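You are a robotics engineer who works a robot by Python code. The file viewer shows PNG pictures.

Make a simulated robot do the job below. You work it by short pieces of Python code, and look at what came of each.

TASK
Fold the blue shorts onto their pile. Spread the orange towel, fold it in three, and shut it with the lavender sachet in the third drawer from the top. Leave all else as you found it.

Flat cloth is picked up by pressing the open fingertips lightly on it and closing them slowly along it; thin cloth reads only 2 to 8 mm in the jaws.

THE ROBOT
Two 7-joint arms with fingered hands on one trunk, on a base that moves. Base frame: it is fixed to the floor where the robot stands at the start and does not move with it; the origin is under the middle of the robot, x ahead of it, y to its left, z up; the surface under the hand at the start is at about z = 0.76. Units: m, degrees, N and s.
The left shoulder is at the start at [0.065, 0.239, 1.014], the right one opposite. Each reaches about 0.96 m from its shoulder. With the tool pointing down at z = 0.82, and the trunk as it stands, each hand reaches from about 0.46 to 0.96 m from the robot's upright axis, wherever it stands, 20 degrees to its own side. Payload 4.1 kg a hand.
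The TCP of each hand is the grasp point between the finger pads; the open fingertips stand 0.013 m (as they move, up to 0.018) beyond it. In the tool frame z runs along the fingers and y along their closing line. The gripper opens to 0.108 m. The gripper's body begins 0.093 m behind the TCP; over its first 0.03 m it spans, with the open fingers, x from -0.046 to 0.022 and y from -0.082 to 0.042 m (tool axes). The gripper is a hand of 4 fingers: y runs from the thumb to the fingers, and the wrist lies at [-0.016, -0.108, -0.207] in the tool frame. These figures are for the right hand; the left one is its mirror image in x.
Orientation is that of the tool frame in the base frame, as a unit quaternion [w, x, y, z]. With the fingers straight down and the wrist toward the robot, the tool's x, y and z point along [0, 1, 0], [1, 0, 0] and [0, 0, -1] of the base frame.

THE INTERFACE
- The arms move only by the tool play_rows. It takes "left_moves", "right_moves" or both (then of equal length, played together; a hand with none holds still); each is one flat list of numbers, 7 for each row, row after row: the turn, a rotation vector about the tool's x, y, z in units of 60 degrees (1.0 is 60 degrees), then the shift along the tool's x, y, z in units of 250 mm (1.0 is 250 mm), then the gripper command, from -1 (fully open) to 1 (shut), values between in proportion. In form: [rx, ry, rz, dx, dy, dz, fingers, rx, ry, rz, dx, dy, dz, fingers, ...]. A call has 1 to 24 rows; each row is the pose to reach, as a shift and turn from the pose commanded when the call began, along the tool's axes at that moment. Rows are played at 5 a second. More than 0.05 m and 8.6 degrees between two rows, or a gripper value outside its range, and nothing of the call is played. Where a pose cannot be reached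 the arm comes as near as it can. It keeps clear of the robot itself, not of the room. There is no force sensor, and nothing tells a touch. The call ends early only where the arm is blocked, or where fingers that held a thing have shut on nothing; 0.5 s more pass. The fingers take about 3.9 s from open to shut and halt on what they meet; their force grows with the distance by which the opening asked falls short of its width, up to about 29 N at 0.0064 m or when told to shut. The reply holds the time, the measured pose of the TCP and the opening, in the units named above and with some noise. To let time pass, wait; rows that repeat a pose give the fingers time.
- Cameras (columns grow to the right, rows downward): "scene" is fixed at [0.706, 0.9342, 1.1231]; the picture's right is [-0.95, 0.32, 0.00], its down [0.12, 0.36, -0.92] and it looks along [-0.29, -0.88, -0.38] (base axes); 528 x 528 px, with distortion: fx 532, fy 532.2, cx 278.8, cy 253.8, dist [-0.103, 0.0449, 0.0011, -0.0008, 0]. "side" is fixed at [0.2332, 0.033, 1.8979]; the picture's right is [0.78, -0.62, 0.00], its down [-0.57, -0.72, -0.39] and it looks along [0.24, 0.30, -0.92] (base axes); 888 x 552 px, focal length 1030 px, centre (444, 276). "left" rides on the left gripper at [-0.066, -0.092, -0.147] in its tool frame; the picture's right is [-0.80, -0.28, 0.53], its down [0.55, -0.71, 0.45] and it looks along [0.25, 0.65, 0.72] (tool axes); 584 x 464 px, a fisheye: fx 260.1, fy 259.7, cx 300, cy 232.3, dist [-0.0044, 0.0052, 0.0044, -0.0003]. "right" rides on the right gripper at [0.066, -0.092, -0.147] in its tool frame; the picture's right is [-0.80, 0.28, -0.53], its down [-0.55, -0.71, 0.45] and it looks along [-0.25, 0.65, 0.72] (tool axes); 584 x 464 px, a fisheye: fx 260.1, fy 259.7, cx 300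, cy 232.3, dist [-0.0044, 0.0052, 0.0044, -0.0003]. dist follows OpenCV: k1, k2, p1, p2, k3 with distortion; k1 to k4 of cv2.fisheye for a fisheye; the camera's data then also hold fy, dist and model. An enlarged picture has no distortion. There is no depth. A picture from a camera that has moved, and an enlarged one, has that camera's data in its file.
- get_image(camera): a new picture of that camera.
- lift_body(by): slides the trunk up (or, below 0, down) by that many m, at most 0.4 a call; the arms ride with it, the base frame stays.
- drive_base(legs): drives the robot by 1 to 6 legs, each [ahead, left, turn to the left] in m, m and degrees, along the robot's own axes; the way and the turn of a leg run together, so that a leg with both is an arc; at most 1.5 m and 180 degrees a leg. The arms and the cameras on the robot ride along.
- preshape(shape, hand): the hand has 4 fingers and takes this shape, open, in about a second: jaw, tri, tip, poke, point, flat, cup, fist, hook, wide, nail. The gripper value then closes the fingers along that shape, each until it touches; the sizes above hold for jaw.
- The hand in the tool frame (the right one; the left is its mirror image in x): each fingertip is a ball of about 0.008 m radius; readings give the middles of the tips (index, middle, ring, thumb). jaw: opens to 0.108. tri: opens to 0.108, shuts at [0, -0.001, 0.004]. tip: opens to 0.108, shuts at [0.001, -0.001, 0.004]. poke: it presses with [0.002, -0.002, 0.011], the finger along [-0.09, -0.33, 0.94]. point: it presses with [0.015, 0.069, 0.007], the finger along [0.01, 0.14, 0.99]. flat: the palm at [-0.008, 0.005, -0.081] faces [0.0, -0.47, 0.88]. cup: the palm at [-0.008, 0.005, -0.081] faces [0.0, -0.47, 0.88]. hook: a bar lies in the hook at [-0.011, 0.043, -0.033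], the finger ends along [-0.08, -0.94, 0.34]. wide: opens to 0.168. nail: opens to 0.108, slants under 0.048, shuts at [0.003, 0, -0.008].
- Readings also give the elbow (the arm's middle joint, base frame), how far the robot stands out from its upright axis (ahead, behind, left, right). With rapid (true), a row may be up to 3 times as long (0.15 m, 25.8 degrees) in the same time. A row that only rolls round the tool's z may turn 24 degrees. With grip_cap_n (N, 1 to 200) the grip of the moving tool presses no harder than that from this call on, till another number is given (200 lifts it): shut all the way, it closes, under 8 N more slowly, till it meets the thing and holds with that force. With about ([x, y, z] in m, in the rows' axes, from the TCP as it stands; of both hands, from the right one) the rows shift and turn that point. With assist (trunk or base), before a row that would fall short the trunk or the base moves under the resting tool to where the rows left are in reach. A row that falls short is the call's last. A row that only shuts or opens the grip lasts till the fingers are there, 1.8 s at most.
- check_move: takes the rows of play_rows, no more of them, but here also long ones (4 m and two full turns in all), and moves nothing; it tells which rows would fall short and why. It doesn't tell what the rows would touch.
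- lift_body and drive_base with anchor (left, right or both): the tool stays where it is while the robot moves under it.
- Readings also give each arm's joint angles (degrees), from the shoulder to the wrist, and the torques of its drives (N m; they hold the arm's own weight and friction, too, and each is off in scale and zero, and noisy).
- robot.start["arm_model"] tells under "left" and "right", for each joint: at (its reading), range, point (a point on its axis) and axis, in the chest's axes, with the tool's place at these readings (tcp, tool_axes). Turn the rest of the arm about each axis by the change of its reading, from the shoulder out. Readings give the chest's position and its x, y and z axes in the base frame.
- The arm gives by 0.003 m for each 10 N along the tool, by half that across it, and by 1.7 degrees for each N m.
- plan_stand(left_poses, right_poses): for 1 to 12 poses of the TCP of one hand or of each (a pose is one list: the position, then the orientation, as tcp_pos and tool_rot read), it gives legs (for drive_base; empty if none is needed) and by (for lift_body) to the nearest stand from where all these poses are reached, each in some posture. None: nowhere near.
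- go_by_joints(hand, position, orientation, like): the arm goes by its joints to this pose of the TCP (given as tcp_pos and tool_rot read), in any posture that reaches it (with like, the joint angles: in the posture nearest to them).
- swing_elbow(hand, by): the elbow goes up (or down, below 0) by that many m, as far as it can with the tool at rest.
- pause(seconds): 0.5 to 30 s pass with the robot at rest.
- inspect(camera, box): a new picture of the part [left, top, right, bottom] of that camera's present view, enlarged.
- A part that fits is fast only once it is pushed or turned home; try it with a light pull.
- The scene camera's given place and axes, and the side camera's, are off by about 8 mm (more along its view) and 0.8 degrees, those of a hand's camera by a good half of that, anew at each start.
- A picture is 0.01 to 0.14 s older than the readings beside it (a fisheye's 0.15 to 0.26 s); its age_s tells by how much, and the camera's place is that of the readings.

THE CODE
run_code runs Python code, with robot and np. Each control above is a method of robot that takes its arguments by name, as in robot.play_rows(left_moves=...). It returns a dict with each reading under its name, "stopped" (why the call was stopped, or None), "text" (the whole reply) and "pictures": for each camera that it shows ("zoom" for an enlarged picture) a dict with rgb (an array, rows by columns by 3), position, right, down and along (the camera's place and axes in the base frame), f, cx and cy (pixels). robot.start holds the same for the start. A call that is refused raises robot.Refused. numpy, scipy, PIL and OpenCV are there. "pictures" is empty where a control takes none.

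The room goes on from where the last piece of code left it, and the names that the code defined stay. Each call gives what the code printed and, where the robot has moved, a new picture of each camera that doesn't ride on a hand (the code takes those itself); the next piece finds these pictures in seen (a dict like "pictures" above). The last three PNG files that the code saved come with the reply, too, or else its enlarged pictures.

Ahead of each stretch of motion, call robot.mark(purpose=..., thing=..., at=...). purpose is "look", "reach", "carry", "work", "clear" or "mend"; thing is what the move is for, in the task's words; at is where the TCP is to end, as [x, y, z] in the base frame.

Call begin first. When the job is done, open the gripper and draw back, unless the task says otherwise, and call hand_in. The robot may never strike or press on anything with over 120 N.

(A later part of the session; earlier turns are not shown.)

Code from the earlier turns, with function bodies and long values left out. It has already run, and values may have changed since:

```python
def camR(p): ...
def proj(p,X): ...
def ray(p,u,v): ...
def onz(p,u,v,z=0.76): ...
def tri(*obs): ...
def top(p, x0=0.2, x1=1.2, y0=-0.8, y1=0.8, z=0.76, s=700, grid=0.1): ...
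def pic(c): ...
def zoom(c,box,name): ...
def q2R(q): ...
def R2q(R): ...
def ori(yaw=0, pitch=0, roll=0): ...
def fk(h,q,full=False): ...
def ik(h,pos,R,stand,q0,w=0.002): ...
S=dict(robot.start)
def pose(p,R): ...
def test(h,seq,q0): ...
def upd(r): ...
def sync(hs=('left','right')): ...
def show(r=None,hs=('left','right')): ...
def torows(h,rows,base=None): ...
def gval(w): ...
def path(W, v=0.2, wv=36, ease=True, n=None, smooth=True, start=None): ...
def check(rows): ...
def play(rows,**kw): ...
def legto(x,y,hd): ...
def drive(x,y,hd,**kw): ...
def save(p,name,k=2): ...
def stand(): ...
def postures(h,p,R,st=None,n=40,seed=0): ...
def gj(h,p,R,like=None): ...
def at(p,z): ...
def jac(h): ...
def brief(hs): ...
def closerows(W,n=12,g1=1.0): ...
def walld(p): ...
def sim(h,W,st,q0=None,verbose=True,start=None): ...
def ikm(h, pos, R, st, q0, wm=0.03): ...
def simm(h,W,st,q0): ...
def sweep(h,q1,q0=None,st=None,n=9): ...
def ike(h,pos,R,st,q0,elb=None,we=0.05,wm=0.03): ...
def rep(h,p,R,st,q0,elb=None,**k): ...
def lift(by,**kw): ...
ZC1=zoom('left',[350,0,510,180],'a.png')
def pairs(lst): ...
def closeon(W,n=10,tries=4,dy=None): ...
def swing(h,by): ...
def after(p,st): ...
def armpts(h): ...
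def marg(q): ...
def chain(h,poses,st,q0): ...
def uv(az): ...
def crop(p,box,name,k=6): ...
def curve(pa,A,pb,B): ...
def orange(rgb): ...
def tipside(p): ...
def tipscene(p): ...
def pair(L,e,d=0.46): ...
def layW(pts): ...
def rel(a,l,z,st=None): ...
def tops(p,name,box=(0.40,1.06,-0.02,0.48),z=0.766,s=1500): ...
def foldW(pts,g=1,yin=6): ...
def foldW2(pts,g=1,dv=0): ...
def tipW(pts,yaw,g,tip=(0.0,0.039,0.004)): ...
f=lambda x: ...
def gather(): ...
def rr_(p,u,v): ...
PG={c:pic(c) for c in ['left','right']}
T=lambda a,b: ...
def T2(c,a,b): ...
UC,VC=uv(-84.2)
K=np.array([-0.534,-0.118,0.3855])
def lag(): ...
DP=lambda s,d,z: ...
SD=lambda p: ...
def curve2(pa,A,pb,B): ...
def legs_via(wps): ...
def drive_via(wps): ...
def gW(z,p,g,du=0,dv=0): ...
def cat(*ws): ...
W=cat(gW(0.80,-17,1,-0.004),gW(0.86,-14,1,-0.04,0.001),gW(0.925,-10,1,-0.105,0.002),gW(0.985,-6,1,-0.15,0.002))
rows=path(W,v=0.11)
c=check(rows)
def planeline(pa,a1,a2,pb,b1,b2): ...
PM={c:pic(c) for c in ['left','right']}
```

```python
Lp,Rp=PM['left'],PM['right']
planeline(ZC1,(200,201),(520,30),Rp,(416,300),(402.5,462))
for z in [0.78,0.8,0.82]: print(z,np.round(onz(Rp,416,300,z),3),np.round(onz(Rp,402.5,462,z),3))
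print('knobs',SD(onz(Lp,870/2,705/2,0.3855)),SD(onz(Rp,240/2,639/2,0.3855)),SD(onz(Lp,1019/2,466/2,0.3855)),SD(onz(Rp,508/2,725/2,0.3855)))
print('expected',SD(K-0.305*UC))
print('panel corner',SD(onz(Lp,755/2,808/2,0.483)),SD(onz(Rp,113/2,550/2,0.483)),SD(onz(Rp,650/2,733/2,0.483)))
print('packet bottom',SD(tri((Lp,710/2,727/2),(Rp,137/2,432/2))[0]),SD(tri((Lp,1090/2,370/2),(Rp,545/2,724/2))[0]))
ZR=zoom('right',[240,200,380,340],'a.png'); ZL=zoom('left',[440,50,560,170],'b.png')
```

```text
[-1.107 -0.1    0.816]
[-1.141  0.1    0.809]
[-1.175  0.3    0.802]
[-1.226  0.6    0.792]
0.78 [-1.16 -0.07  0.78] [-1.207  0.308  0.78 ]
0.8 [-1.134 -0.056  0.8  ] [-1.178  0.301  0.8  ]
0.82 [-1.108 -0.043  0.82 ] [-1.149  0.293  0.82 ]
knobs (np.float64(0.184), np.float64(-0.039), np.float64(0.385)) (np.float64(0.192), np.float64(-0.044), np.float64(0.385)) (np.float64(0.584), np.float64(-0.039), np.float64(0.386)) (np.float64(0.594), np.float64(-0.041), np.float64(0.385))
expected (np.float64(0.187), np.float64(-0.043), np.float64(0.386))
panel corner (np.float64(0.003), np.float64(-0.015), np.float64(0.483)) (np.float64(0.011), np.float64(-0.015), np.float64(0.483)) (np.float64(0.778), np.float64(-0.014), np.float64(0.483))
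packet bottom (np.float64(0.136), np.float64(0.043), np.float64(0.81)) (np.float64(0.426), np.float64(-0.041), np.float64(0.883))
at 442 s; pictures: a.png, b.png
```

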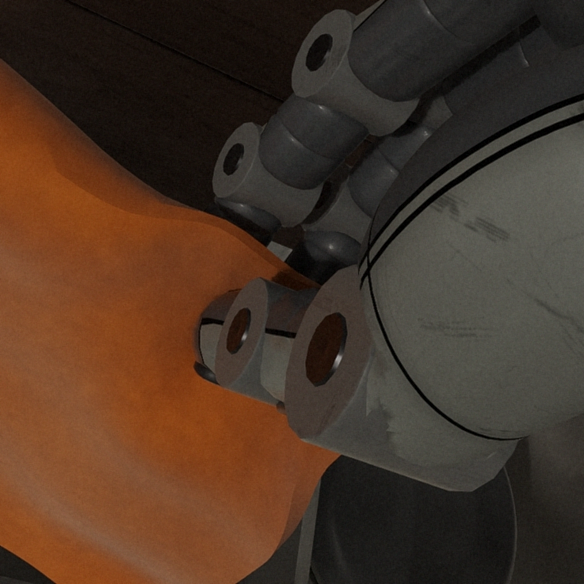

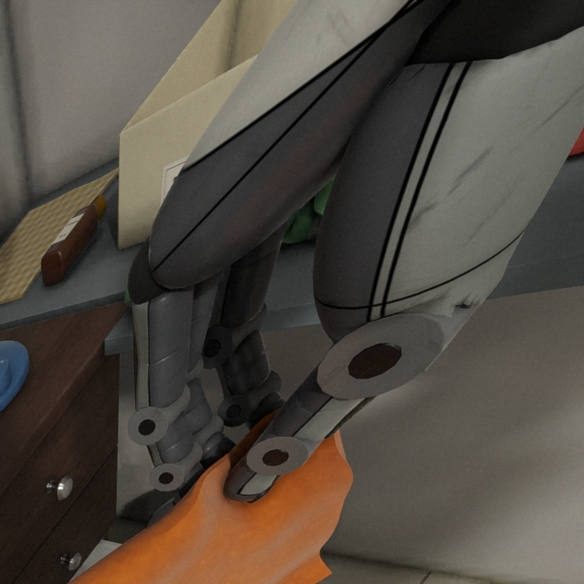

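```python
HS=0.198/2; SC=0.368
def dW(d,z,p,g=1,dv=0): return {'left':(DP(SC-HS-dv,d,z),ori(-84.2-6,p,0),g),'right':(DP(SC+HS+dv,d,z),ori(-84.2+6,p,0),g)}
W=cat(dW(0.08,0.935,-7))
st=stand(); st2=st[:3]+(st[3]-0.4,)
for h in W:
    q=rep(h,W[h][0][0],W[h][0][1],st,S[h+'_joint angles'],elb=S[h+'_elbow'])
    for w in [dW(0.14,0.42,-12),dW(0.205,0.344,-18)]: q=rep(h,w[h][0],w[h][1],st2,q)
rows=path(W,v=0.1); c=check(rows)
if 'short' not in c['text']:
    play(rows); show()
    PM={c:pic(c) for c in ['left','right']}
    save(PM['left'],'a.png'); save(PM['right'],'b.png')
```

```text
l [-0.63  0.05  0.94] q [ 134.   29. -135.  114.   86.  -39.  118.] marg 12 err 0.0 elb [-0.39  0.26  1.38] wr [-0.62  0.14  1.15] wall 0.83 0.73
  l [-0.63 -0.01  0.42] q [  98.   36. -108.   99.   71.  -61.  104.] marg 39 err 0.0 elb [-0.31  0.15  0.78] wr [-0.61  0.06  0.64] wall 0.71 0.65
  l [-0.62 -0.07  0.34] q [ 85.  30. -99.  75.  75. -61.  83.] marg 48 err 0.0 elb [-0.33  0.15  0.69] wr [-0.6  -0.03  0.57] wall 0.71 0.56
  r [-0.83  0.03  0.94] q [ 124.   50. -137.  107.   94.  -19.   51.] marg 10 err 0.0 elb [-0.94  0.38  1.35] wr [-0.86  0.11  1.15] wall 1.01 0.73
  r [-0.82 -0.03  0.42] q [  93.   45. -106.   87.   86.  -40.   41.] marg 41 err 0.0 elb [-0.98  0.33  0.78] wr [-0.85  0.04  0.64] wall 0.96 0.66
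  r [-0.82 -0.09  0.34] q [ 82.  25. -93.  48.  96. -52.  15.] marg 46 err 0.0 elb [-0.88  0.27  0.67] wr [-0.84 -0.05  0.57] wall 0.9 0.57
8 rows: every row is in reach
left fingertips at the last pose, as now bent (base frame): [[-0.634, 0.041, 0.928], [-0.622, 0.041, 0.929], [-0.606, 0.049, 0.934], [-0.635, 0.059, 0.936]]
right fingertips at the last pose, as now bent (base frame): [[-0.817, 0.026, 0.929], [-0.838, 0.02, 0.928], [-0.856, 0.025, 0.934], [-0.829, 0.04, 0.935]]
t 444.7 stopped None base [-0.5234, 0.6748, -103.2] chest [-0.5356, 0.6651, 1.0946]
  left [-0.6327  0.0549  0.9358] cmd [-0.6335  0.0544  0.935 ] dang 0.29 w 0.0094 q [88.8, 44.6, -77.1, 117.5, 64.6, -91.3, 104.7] elb [-0.26, 0.157, 1.158]
    tips [[-0.0003, 0.0141, 0.0051], [0.0113, 0.0134, 0.0048], [0.0275, 0.0073, 0.0009], [-0.0018, -0.0042, 0.0003]] tq [20.42, 10.09, 10.1, -0.17, -1.93, -0.11, 0.3]
  right [-0.83    0.035   0.9356] cmd [-0.8305  0.0343  0.935 ] dang 0.43 w 0.0031 q [82.7, 58.4, -73.4, 108.8, 72.4, -65.5, 47.7] elb [-1.063, 0.395, 1.151]
    tips [[0.011, 0.0111, 0.0047], [-0.0113, 0.014, 0.0053], [-0.027, 0.0048, 0.0012], [0.0021, -0.0055, 0.0014]] tq [20.56, 6.42, 10.93, 0.02, -1.45, 0.71, 0.15]
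at 445 s; pictures: scene, side, a.png, b.png
```

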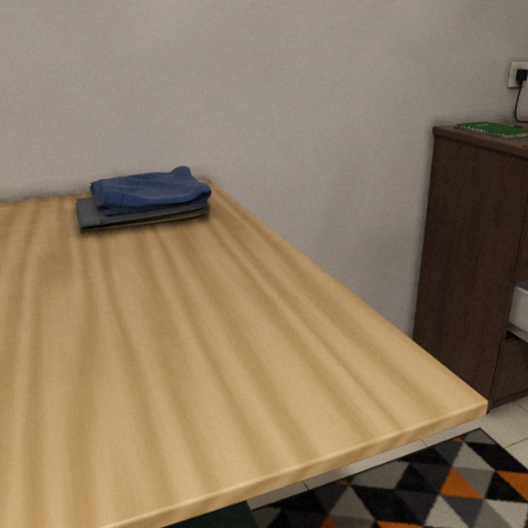

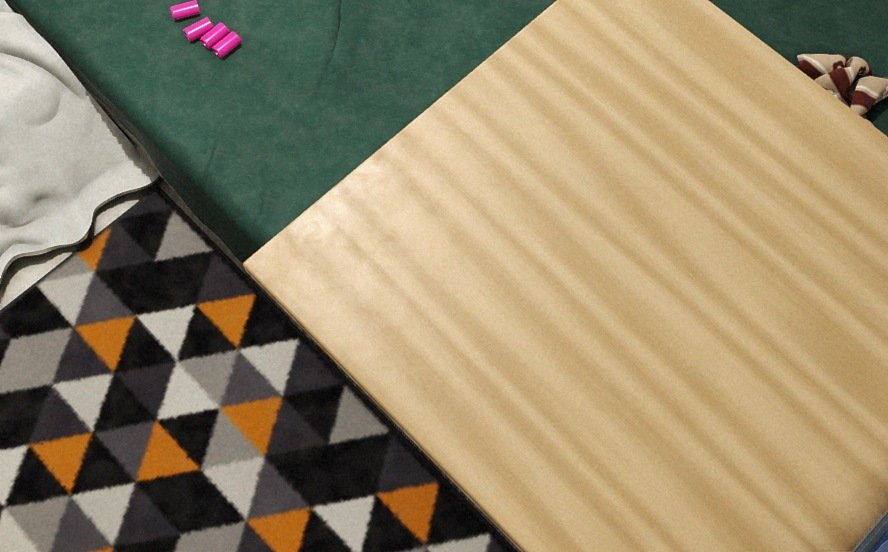

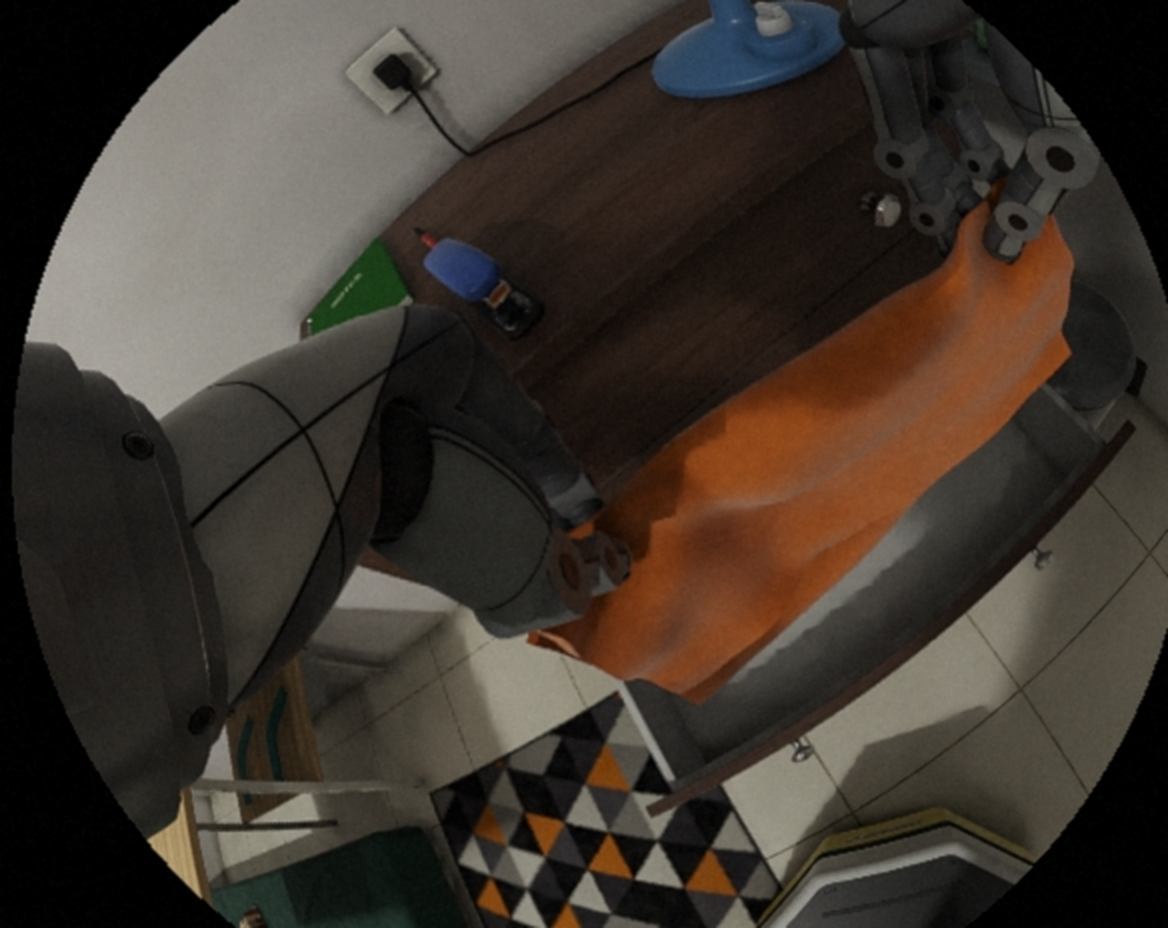

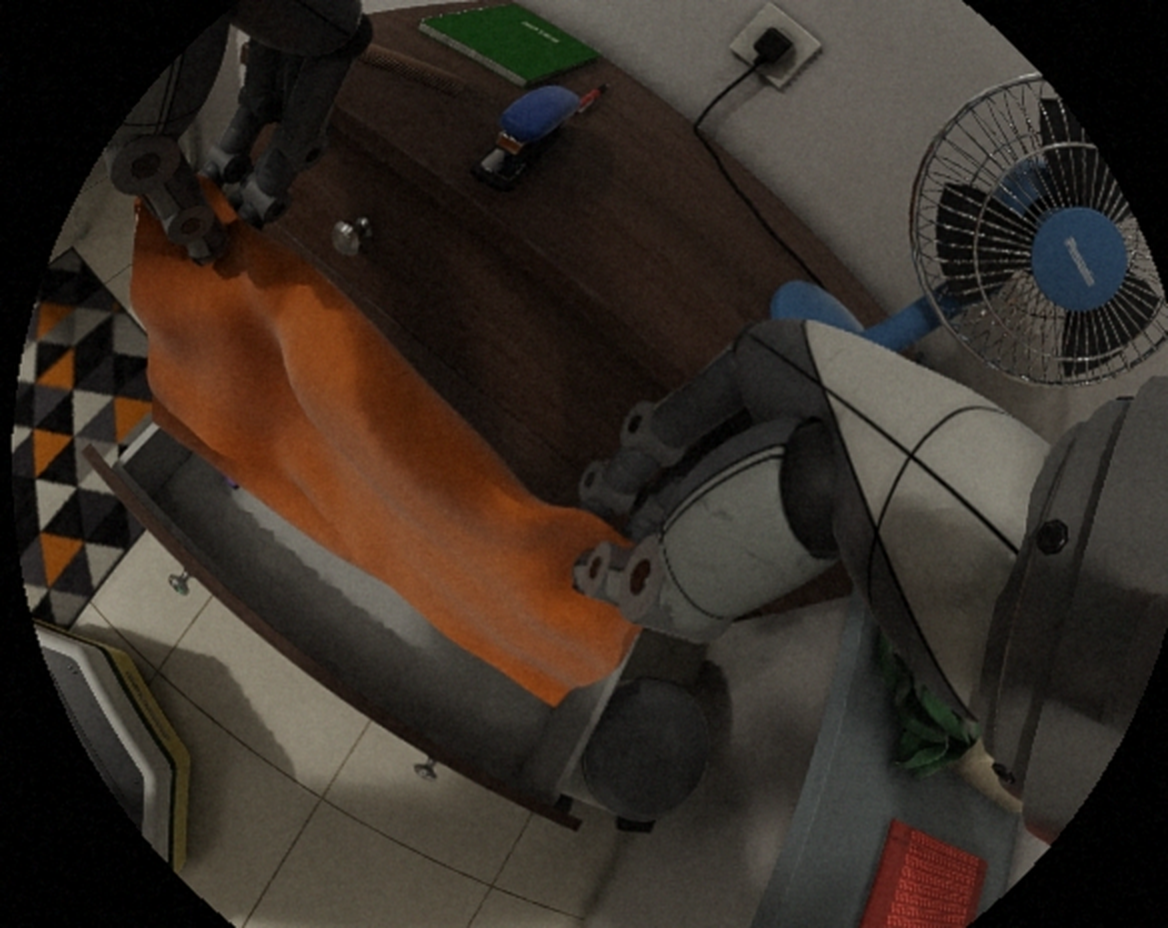

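```python
Rp=PM['right']
planeline(ZC1,(200,201),(520,30),Rp,(426,298.5),(376,462))
for z in [0.79,0.81,0.83]: print(z,np.round(onz(Rp,426,298.5,z),3),np.round(onz(Rp,376,462,z),3))
print(S['stands out'])
st=stand(); a=np.radians(st[2]); e=np.array(S['right_elbow'])[:2]-st[:2]; print('elbow lateral',e@[-np.sin(a),np.cos(a)])
```

```text
[-1.102 -0.1    0.817]
[-1.129  0.1    0.812]
[-1.157  0.3    0.808]
[-1.198  0.6    0.8  ]
0.79 [-1.124 -0.213  0.79 ] [-1.159  0.117  0.79 ]
0.81 [-1.101 -0.191  0.81 ] [-1.134  0.117  0.81 ]
0.83 [-1.078 -0.169  0.83 ] [-1.109  0.117  0.83 ]
[0.76, 0.29, 0.43, 0.54]
elbow lateral -0.4614506025333958
at 445 s; pictures: none, as the robot has not moved
```

```python
drive(-0.455,0.655,-106,anchor='both'); show()
if S['right_elbow'][0]>-1.035 and S['right_grip_width']>0.001:
    lift(-0.4); show()
    for h in ['left','right']: print(h,SD(np.array(S[h+'_tcp_pos'])))
PM={c:pic(c) for c in ['left','right']}
save(PM['left'],'a.png'); save(PM['right'],'b.png')
```

```text
t 447.8 stopped None base [-0.4596, 0.6579, -106.0] chest [-0.4756, 0.657, 1.0959]
  left [-0.6332  0.0558  0.9353] cmd [-0.6332  0.0558  0.9353] dang 0.0 w 0.0094 q [90.3, 39.4, -78.1, 113.2, 65.7, -92.3, 108.3] elb [-0.253, 0.124, 1.157]
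    tips [[-0.0003, 0.0141, 0.0051], [0.0113, 0.0134, 0.0048], [0.0275, 0.0073, 0.0009], [-0.0018, -0.0042, 0.0003]] tq [20.81, 10.71, 10.31, -0.07, -1.9, -0.27, 0.29]
  right [-0.8312  0.0351  0.9354] cmd [-0.8312  0.0351  0.9354] dang 0.0 w 0.0031 q [82.5, 60.1, -74.0, 105.2, 76.3, -63.0, 38.9] elb [-1.016, 0.411, 1.153]
    tips [[0.011, 0.0111, 0.0047], [-0.0113, 0.014, 0.0053], [-0.027, 0.0048, 0.0012], [0.0021, -0.0055, 0.0014]] tq [20.58, 6.93, 11.12, 0.84, -1.37, 0.81, 0.15]
t 453.3 stopped None base [-0.4596, 0.6579, -106.0] chest [-0.4682, 0.6573, 0.6964]
  left [-0.6324  0.0569  0.536 ] cmd [-0.6324  0.0569  0.536 ] dang 0.0 w 0.0094 q [90.6, 38.5, -78.2, 112.3, 65.9, -92.3, 108.4] elb [-0.26, 0.124, 0.758]
    tips [[-0.0003, 0.0141, 0.0051], [0.0113, 0.0134, 0.0048], [0.0275, 0.0073, 0.0009], [-0.0018, -0.0042, 0.0003]] tq [20.06, 11.8, 10.24, 0.07, -2.01, -0.24, 0.38]
  right [-0.8304  0.0356  0.5361] cmd [-0.8304  0.0356  0.5361] dang 0.0 w 0.0031 q [82.2, 60.6, -73.8, 104.8, 76.8, -62.9, 38.0] elb [-1.018, 0.414, 0.753]
    tips [[0.011, 0.0111, 0.0047], [-0.0113, 0.014, 0.0053], [-0.027, 0.0048, 0.0012], [0.0021, -0.0055, 0.0014]] tq [20.94, 6.32, 10.8, 0.54, -1.45, 0.86, 0.08]
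left (np.float64(0.268), np.float64(0.078), np.float64(0.536))
right (np.float64(0.467), np.float64(0.079), np.float64(0.536))
at 453 s; pictures: scene, side, a.png, b.png
```

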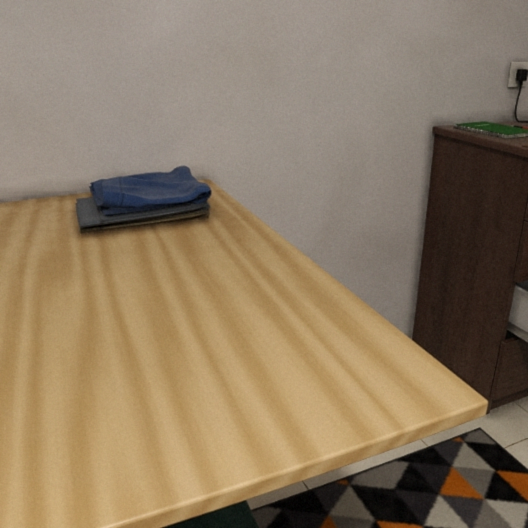

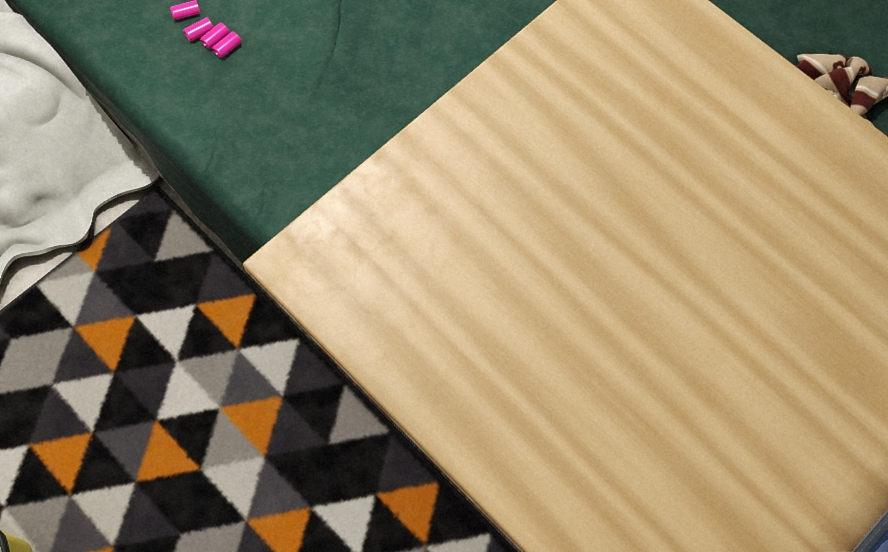

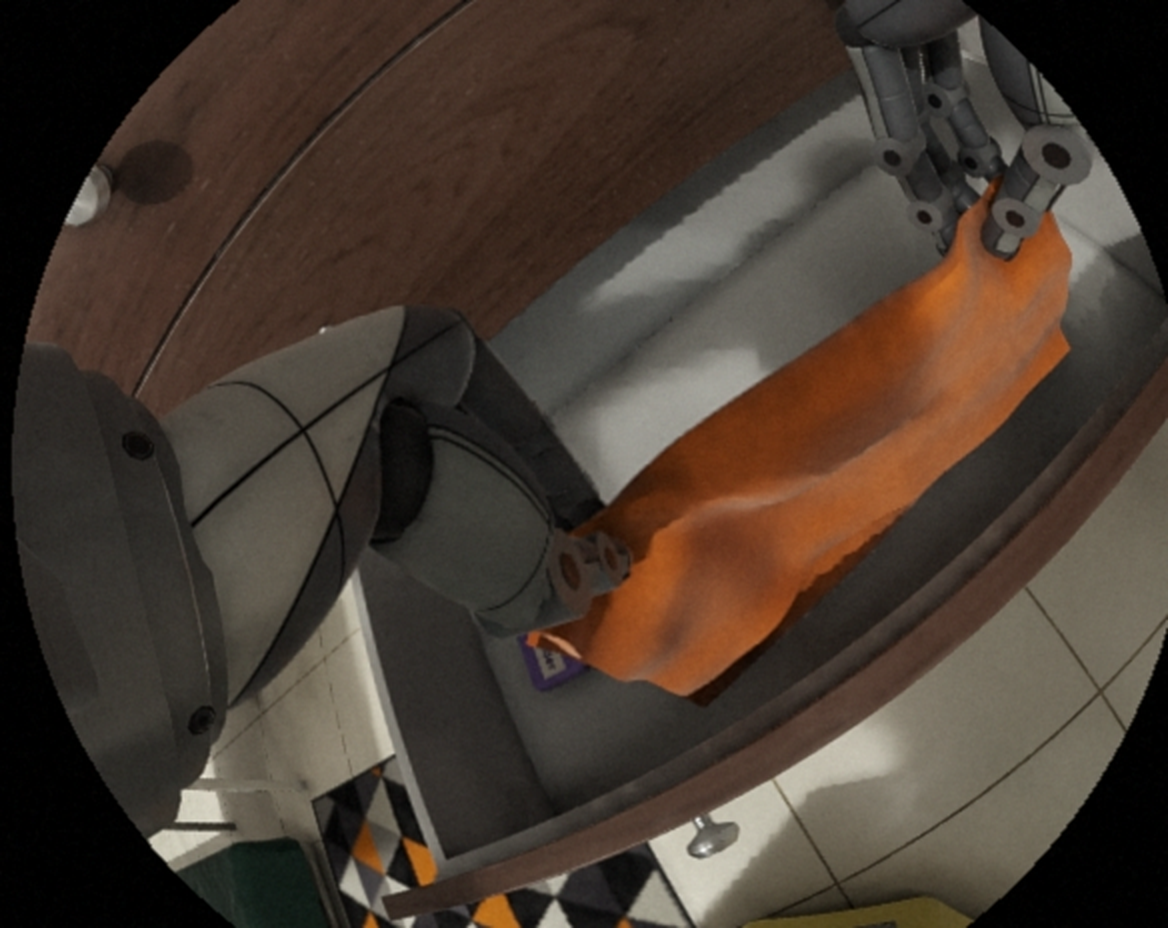

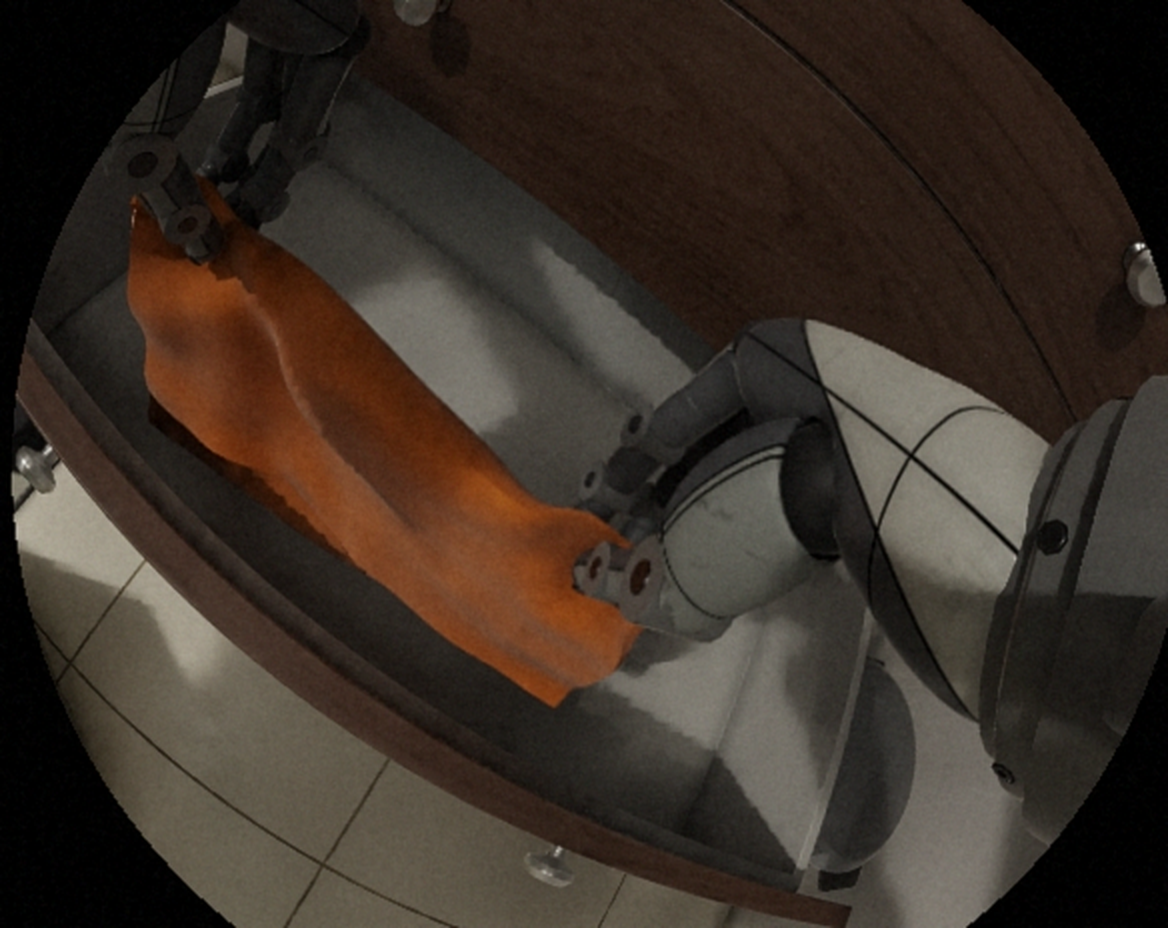

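```python
Lp,Rp=PM['left'],PM['right']
print('bottom',SD(tri((Lp,705/2,706/2),(Rp,148/2,421/2))[0]),SD(tri((Lp,1069/2,349/2),(Rp,555/2,708/2))[0]))
W=cat(dW(0.080,0.50,-8),dW(0.097,0.465,-10),dW(0.14,0.415,-14),dW(0.185,0.37,-18),dW(0.208,0.346,-20))
rows=path(W,v=0.09); c=check(rows)
if 'short' not in c['text']:
    play(rows); show()
    PM={c:pic(c) for c in ['left','right']}
    save(PM['left'],'a.png'); save(PM['right'],'b.png')
```

```text
bottom (np.float64(0.223), np.float64(0.036), np.float64(0.372)) (np.float64(0.521), np.float64(0.047), np.float64(0.431))
16 rows: every row is in reach
left fingertips at the last pose, as now bent (base frame): [[-0.622, -0.086, 0.336], [-0.61, -0.086, 0.336], [-0.594, -0.081, 0.342], [-0.623, -0.071, 0.347]]
right fingertips at the last pose, as now bent (base frame): [[-0.807, -0.101, 0.337], [-0.828, -0.107, 0.335], [-0.845, -0.104, 0.343], [-0.818, -0.089, 0.346]]
t 458.1 stopped None base [-0.4595, 0.6579, -106.0] chest [-0.4678, 0.6567, 0.6972]
  left [-0.6209 -0.0742  0.3451] cmd [-0.6206 -0.073   0.346 ] dang 0.28 w 0.0092 q [77.1, 26.7, -82.6, 70.9, 67.5, -71.1, 80.5] elb [-0.305, 0.131, 0.643]
    tips [[-0.0008, 0.0144, 0.0035], [0.0111, 0.0142, 0.0038], [0.0275, 0.0073, 0.0009], [-0.002, -0.0051, 0.0001]] tq [24.2, 12.49, 8.17, 1.0, -1.68, 0.25, 0.29]
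  right [-0.8192 -0.0939  0.3456] cmd [-0.8176 -0.093   0.346 ] dang 0.31 w 0.0027 q [78.9, 20.0, -77.4, 35.6, 86.7, -62.0, 2.7] elb [-0.817, 0.273, 0.644]
    tips [[0.011, 0.0111, 0.0047], [-0.0113, 0.014, 0.0053], [-0.027, 0.0048, 0.0012], [0.0018, -0.0063, 0.0021]] tq [26.42, 6.94, 4.86, 1.02, -1.08, 0.49, 0.14]
at 458 s; pictures: scene, side, a.png, b.png
```

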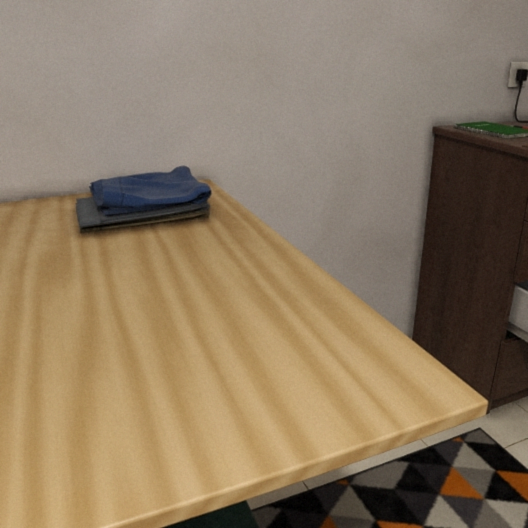

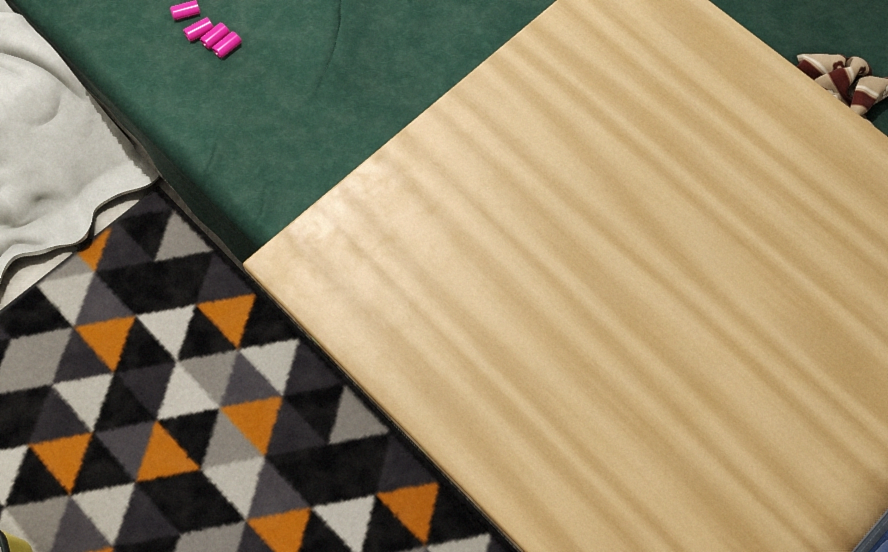

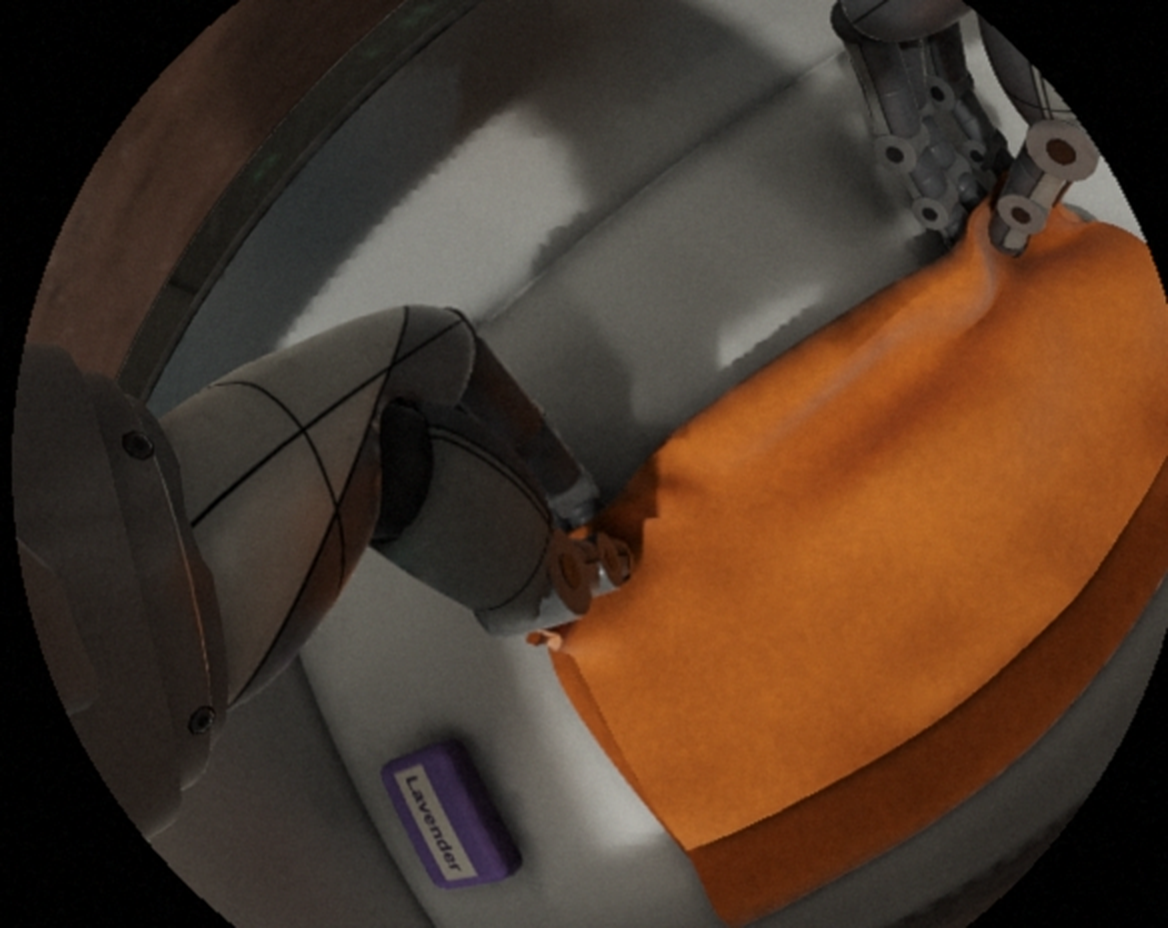

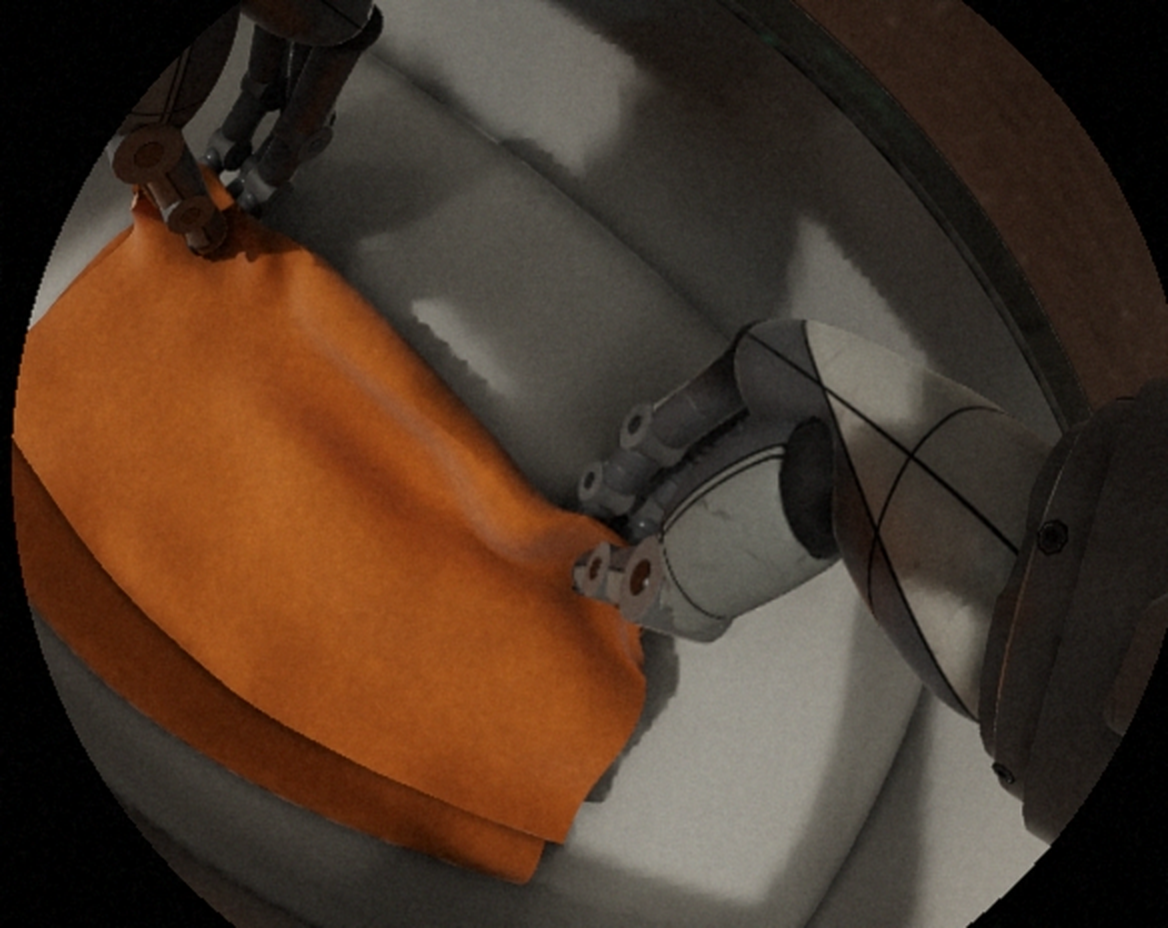

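```python
g50=gval(0.05)
r1=path(cat(dW(0.217,0.344,-17)),n=2); s1={h:r1[h][-1] for h in r1}
r2=path(cat(dW(0.222,0.351,-13,g50)),n=7,start=s1); s2={h:r2[h][-1] for h in r2}
r3=path(cat(dW(0.218,0.378,-7,g50),dW(0.19,0.425,-5,g50),dW(0.13,0.53,-4,g50)),v=0.13,start=s2)
rows={h:r1[h]+r2[h]+r3[h] for h in r1}; c=check(rows)
# how far the hand reaches toward the upper drawer above its lower edge
pts=np.array([[x,y,z] for x in (-0.05,0.025) for y,z in [(0.045,0.0),(0.06,-0.03),(0.065,-0.07),(0.042,-0.093),(0.042,-0.123),(0.0,-0.17),(-0.05,-0.207),(-0.05,-0.25)]])
m=0
for p,R,g in rows['right']:
    P_=np.array([SD(p+R.apply(t)) for t in pts]); hi=P_[P_[:,2]>0.48]; m=max(m,hi[:,1].max())
print('max d above rim',m)
if 'short' not in c['text'] and m<0.28:
    robot.mark(purpose='clear',thing='folded orange towel',at=list(rows['left'][-1][0]))
    play(rows); show()
    PM={c:pic(c) for c in ['left','right']}
    save(PM['left'],'a.png'); save(PM['right'],'b.png')
```

```text
19 rows: every row is in reach
left fingertips at the last pose, as now bent (base frame): [[-0.63, -0.01, 0.524], [-0.618, -0.01, 0.524], [-0.602, -0.004, 0.528], [-0.631, 0.008, 0.529]]
right fingertips at the last pose, as now bent (base frame): [[-0.814, -0.024, 0.524], [-0.834, -0.032, 0.523], [-0.852, -0.027, 0.528], [-0.826, -0.01, 0.528]]
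max d above rim 0.28
at 458 s; pictures: scene, side
```

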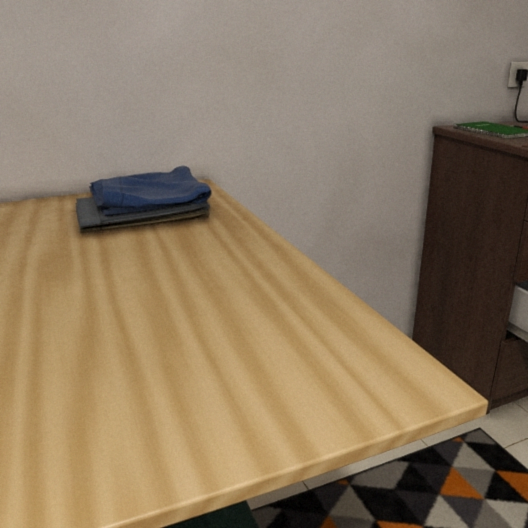

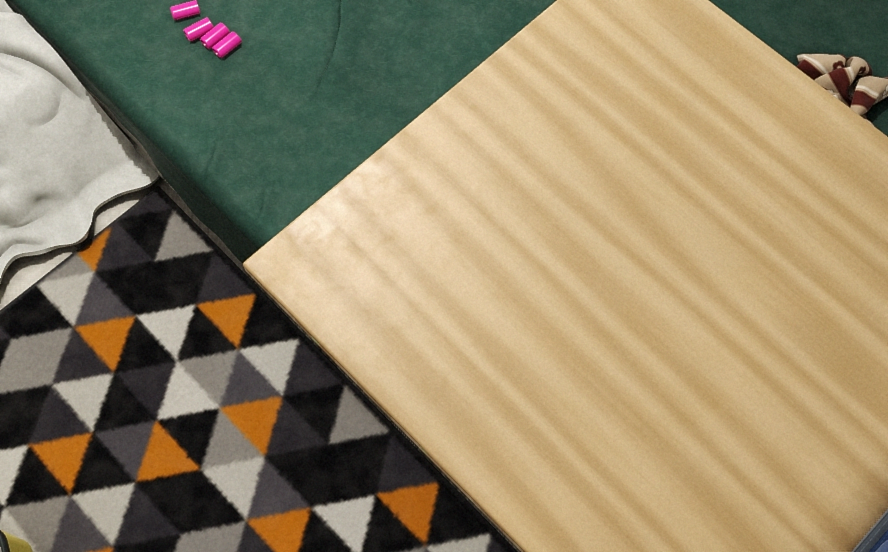

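```python
r1=path(cat(dW(0.216,0.344,-16)),n=2); s1={h:r1[h][-1] for h in r1}
r2=path(cat(dW(0.220,0.349,-9,g50)),n=7,start=s1); s2={h:r2[h][-1] for h in r2}
r3=path(cat(dW(0.215,0.376,-1,g50),dW(0.188,0.425,0,g50),dW(0.13,0.53,-2,g50)),v=0.13,start=s2)
rows={h:r1[h]+r2[h]+r3[h] for h in r1}; c=check(rows)
m=0
for p,R,g in rows['right']:
    P_=np.array([SD(p+R.apply(t)) for t in pts]); hi=P_[P_[:,2]>0.48]; m=max(m,hi[:,1].max())
print('max d above rim',m)
if 'short' not in c['text'] and m<0.275:
    robot.mark(purpose='clear',thing='folded orange towel',at=list(rows['left'][-1][0]))
    play(rows); show()
    PM={c:pic(c) for c in ['left','right']}
    save(PM['left'],'a.png'); save(PM['right'],'b.png')
```

```text
19 rows: every row is in reach
left fingertips at the last pose, as now bent (base frame): [[-0.63, -0.011, 0.525], [-0.618, -0.011, 0.525], [-0.602, -0.004, 0.528], [-0.631, 0.008, 0.529]]
right fingertips at the last pose, as now bent (base frame): [[-0.813, -0.025, 0.524], [-0.834, -0.032, 0.523], [-0.852, -0.027, 0.528], [-0.826, -0.01, 0.528]]
max d above rim 0.269
t 463.0 stopped None base [-0.4596, 0.6579, -106.0] chest [-0.4681, 0.6572, 0.6956]
  left [-0.629   0.0037  0.5294] cmd [-0.6285  0.0046  0.53  ] dang 0.23 w 0.0491 q [89.8, 38.6, -80.9, 106.7, 59.3, -88.8, 104.5] elb [-0.258, 0.123, 0.75]
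    tips [[-0.0089, 0.0312, 0.0039], [0.0094, 0.032, 0.0041], [0.0289, 0.0332, -0.0003], [0.0022, -0.0333, 0.003]] tq [20.76, 10.59, 10.1, 0.1, -1.97, -0.14, 0.33]
  right [-0.8267 -0.0158  0.5298] cmd [-0.8255 -0.0154  0.53  ] dang 0.21 w 0.0487 q [82.3, 56.0, -75.2, 97.0, 73.5, -57.2, 36.4] elb [-1.001, 0.389, 0.742]
    tips [[0.009, 0.0322, 0.004], [-0.0093, 0.0329, 0.0039], [-0.0285, 0.035, 0.0019], [-0.0036, -0.0338, 0.0026]] tq [22.83, 6.04, 11.09, 0.44, -1.3, 0.77, 0.19]
at 463 s; pictures: scene, side, a.png, b.png
```

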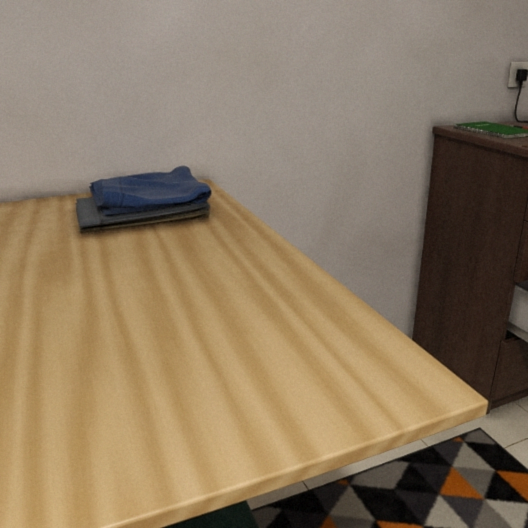

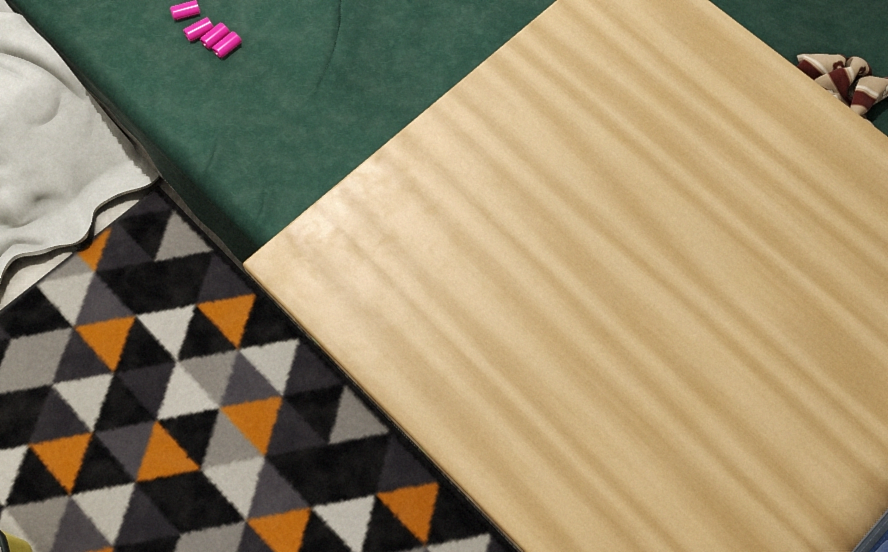

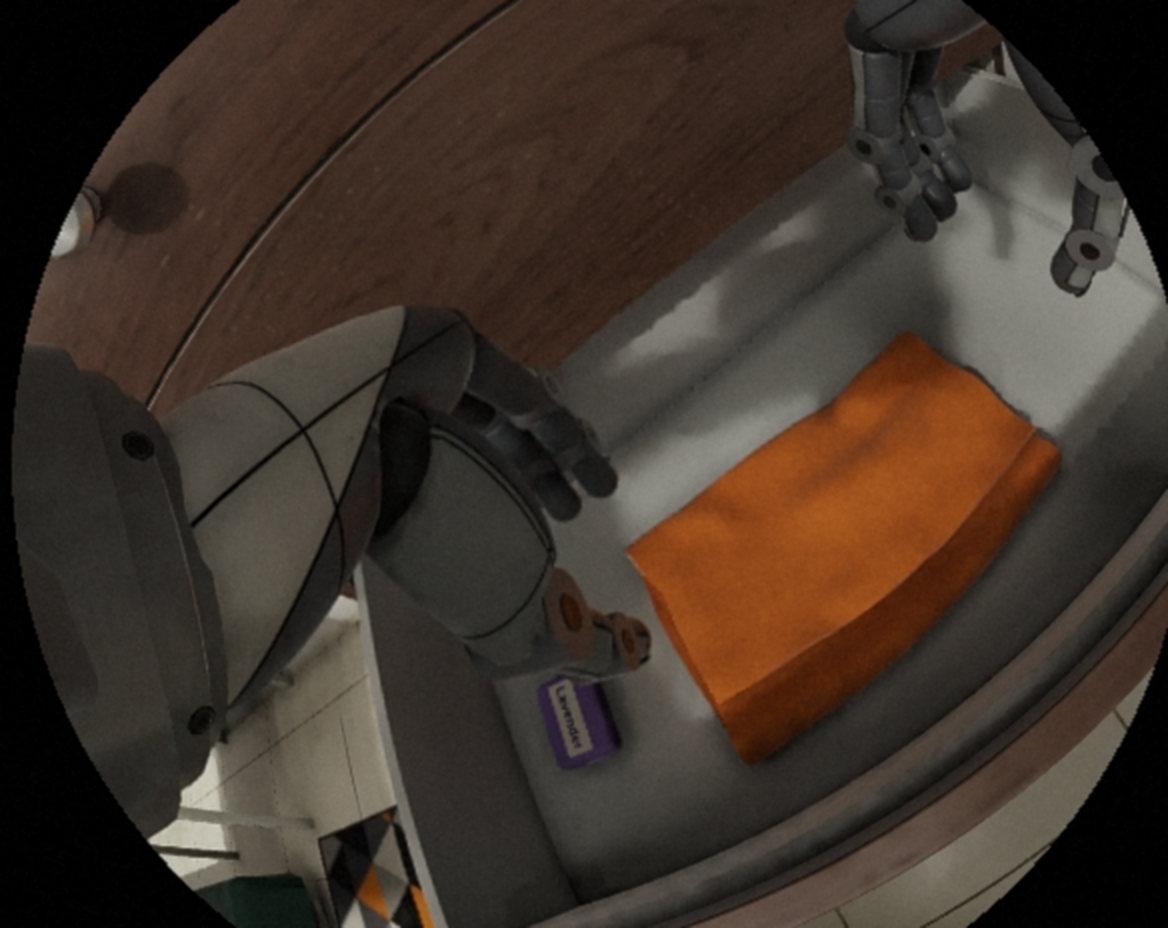

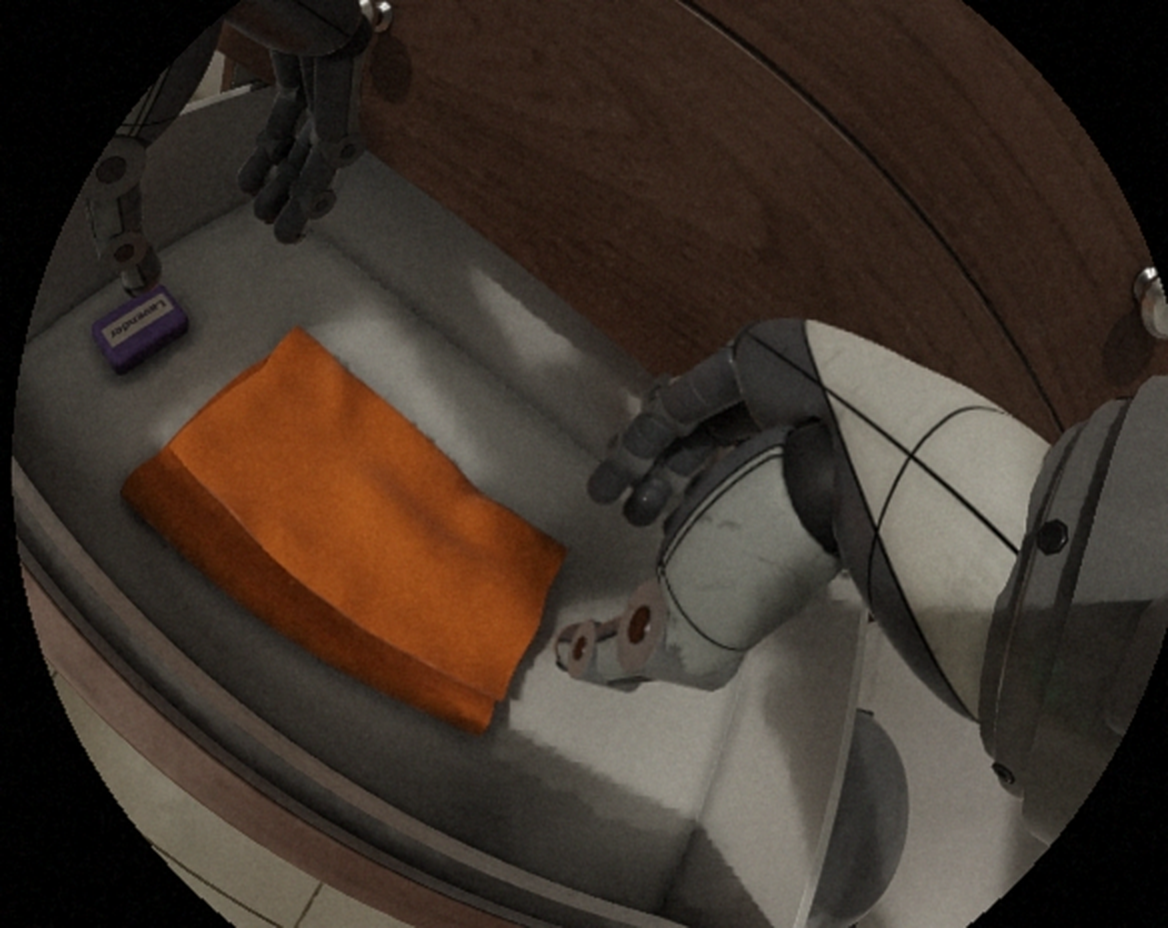

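```python
Lp,Rp=PM['left'],PM['right']
for n,a,b in [('far-left',(628,550),(297,326)),('far-right',(906,331),(567,550)),('near-left',(752,765),(122,492)),('near-right',(1061,460),(484,735)),('flap-left',(717,708),(168,447)),('flap-right',(1034,428),(503,701))]:
    print(n,SD(onz(Lp,a[0]/2,a[1]/2,0.335)),SD(onz(Rp,b[0]/2,b[1]/2,0.335)),SD(tri((Lp,a[0]/2,a[1]/2),(Rp,b[0]/2,b[1]/2))[0]))
g20=gval(0.02); RP=ori(-84.2-8,52,0)
W={'left':[(DP(0.275,0.03,0.545),ori(-91,12,0),g20),(DP(0.29,-0.06,0.52),ori(-92,35,0),g20),(DP(0.30,-0.075,0.455),RP,g20),(DP(0.30,-0.05,0.43),RP,g20)],
   'right':[(DP(0.468,0.11,0.54),ori(-78,-2,0),g50),(DP(0.47,0.095,0.548),ori(-78,-2,0),g50),(DP(0.472,0.085,0.553),ori(-78,-2,0),g50),(DP(0.473,0.08,0.555),ori(-78,-2,0),g50)]}
q=S['left_joint angles']
for p,R,g in W['left']+[(DP(0.30,0.268,0.43),RP,0)]: q=rep('left',p,R,stand(),q)
rows=path(W,v=0.15); c=check(rows)
```

```text
far-left (np.float64(0.224), np.float64(0.25), np.float64(0.335)) (np.float64(0.224), np.float64(0.248), np.float64(0.335)) (np.float64(0.224), np.float64(0.248), np.float64(0.336))
far-right (np.float64(0.511), np.float64(0.244), np.float64(0.335)) (np.float64(0.509), np.float64(0.246), np.float64(0.335)) (np.float64(0.506), np.float64(0.239), np.float64(0.345))
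near-left (np.float64(0.227), np.float64(0.057), np.float64(0.335)) (np.float64(0.232), np.float64(0.06), np.float64(0.335)) (np.float64(0.221), np.float64(0.06), np.float64(0.315))
near-right (np.float64(0.515), np.float64(0.085), np.float64(0.335)) (np.float64(0.522), np.float64(0.088), np.float64(0.335)) (np.float64(0.532), np.float64(0.091), np.float64(0.304))
flap-left (np.float64(0.225), np.float64(0.104), np.float64(0.335)) (np.float64(0.232), np.float64(0.105), np.float64(0.335)) (np.float64(0.216), np.float64(0.111), np.float64(0.303))
flap-right (np.float64(0.518), np.float64(0.115), np.float64(0.335)) (np.float64(0.522), np.float64(0.116), np.float64(0.335)) (np.float64(0.527), np.float64(0.119), np.float64(0.318))
  l [-0.64  0.1   0.55] q [ 117.   30. -108.  124.   61.  -83.  138.] marg 20 err 0.0 elb [-0.34  0.17  0.89] wr [-0.62  0.25  0.72] wall 0.74 0.85
  l [-0.67  0.19  0.52] q [ 122.    7. -114.  130.   59. -105.  166.] marg 6 err 0.0 elb [-0.48  0.24  0.88] wr [-0.64  0.4   0.62] wall 0.82 1.0
  l [-0.68  0.21  0.46] q [ 118.  -10. -124.  119.   59. -114.  171.] marg 1 err 0.01 elb [-0.55  0.28  0.8 ] wr [-0.67  0.43  0.51] wall 0.87 1.03
  l [-0.68  0.18  0.43] q [ 113.   -9. -128.  116.   54. -114.  171.] marg 1 err 0.009 elb [-0.55  0.26  0.77] wr [-0.66  0.4   0.48] wall 0.85 1.0
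  l [-0.65 -0.14  0.43] q [  75.   23. -105.   76.   -7.  -86.  125.] marg 29 err 0.0 elb [-0.31  0.14  0.61] wr [-0.62  0.1   0.47] wall 0.7 0.69
13 rows: left hand would fall short: row 10, 11, 12, 13 (row 10: the arm would meet the robot's body; short by 0.018 m and 4.0 degrees; another posture of the arm reaches the last pose; with assist the robot looks for a place from which the rows are in reach)
left fingertips at the last pose, as now bent (base frame): [[-0.688, 0.157, 0.452], [-0.669, 0.156, 0.452], [-0.651, 0.158, 0.455], [-0.675, 0.197, 0.401]]
right fingertips at the last pose, as now bent (base frame): [[-0.822, 0.004, 0.549], [-0.839, -0.001, 0.549], [-0.858, -0.006, 0.552], [-0.847, 0.065, 0.552]]
at 463 s; pictures: scene, side
```

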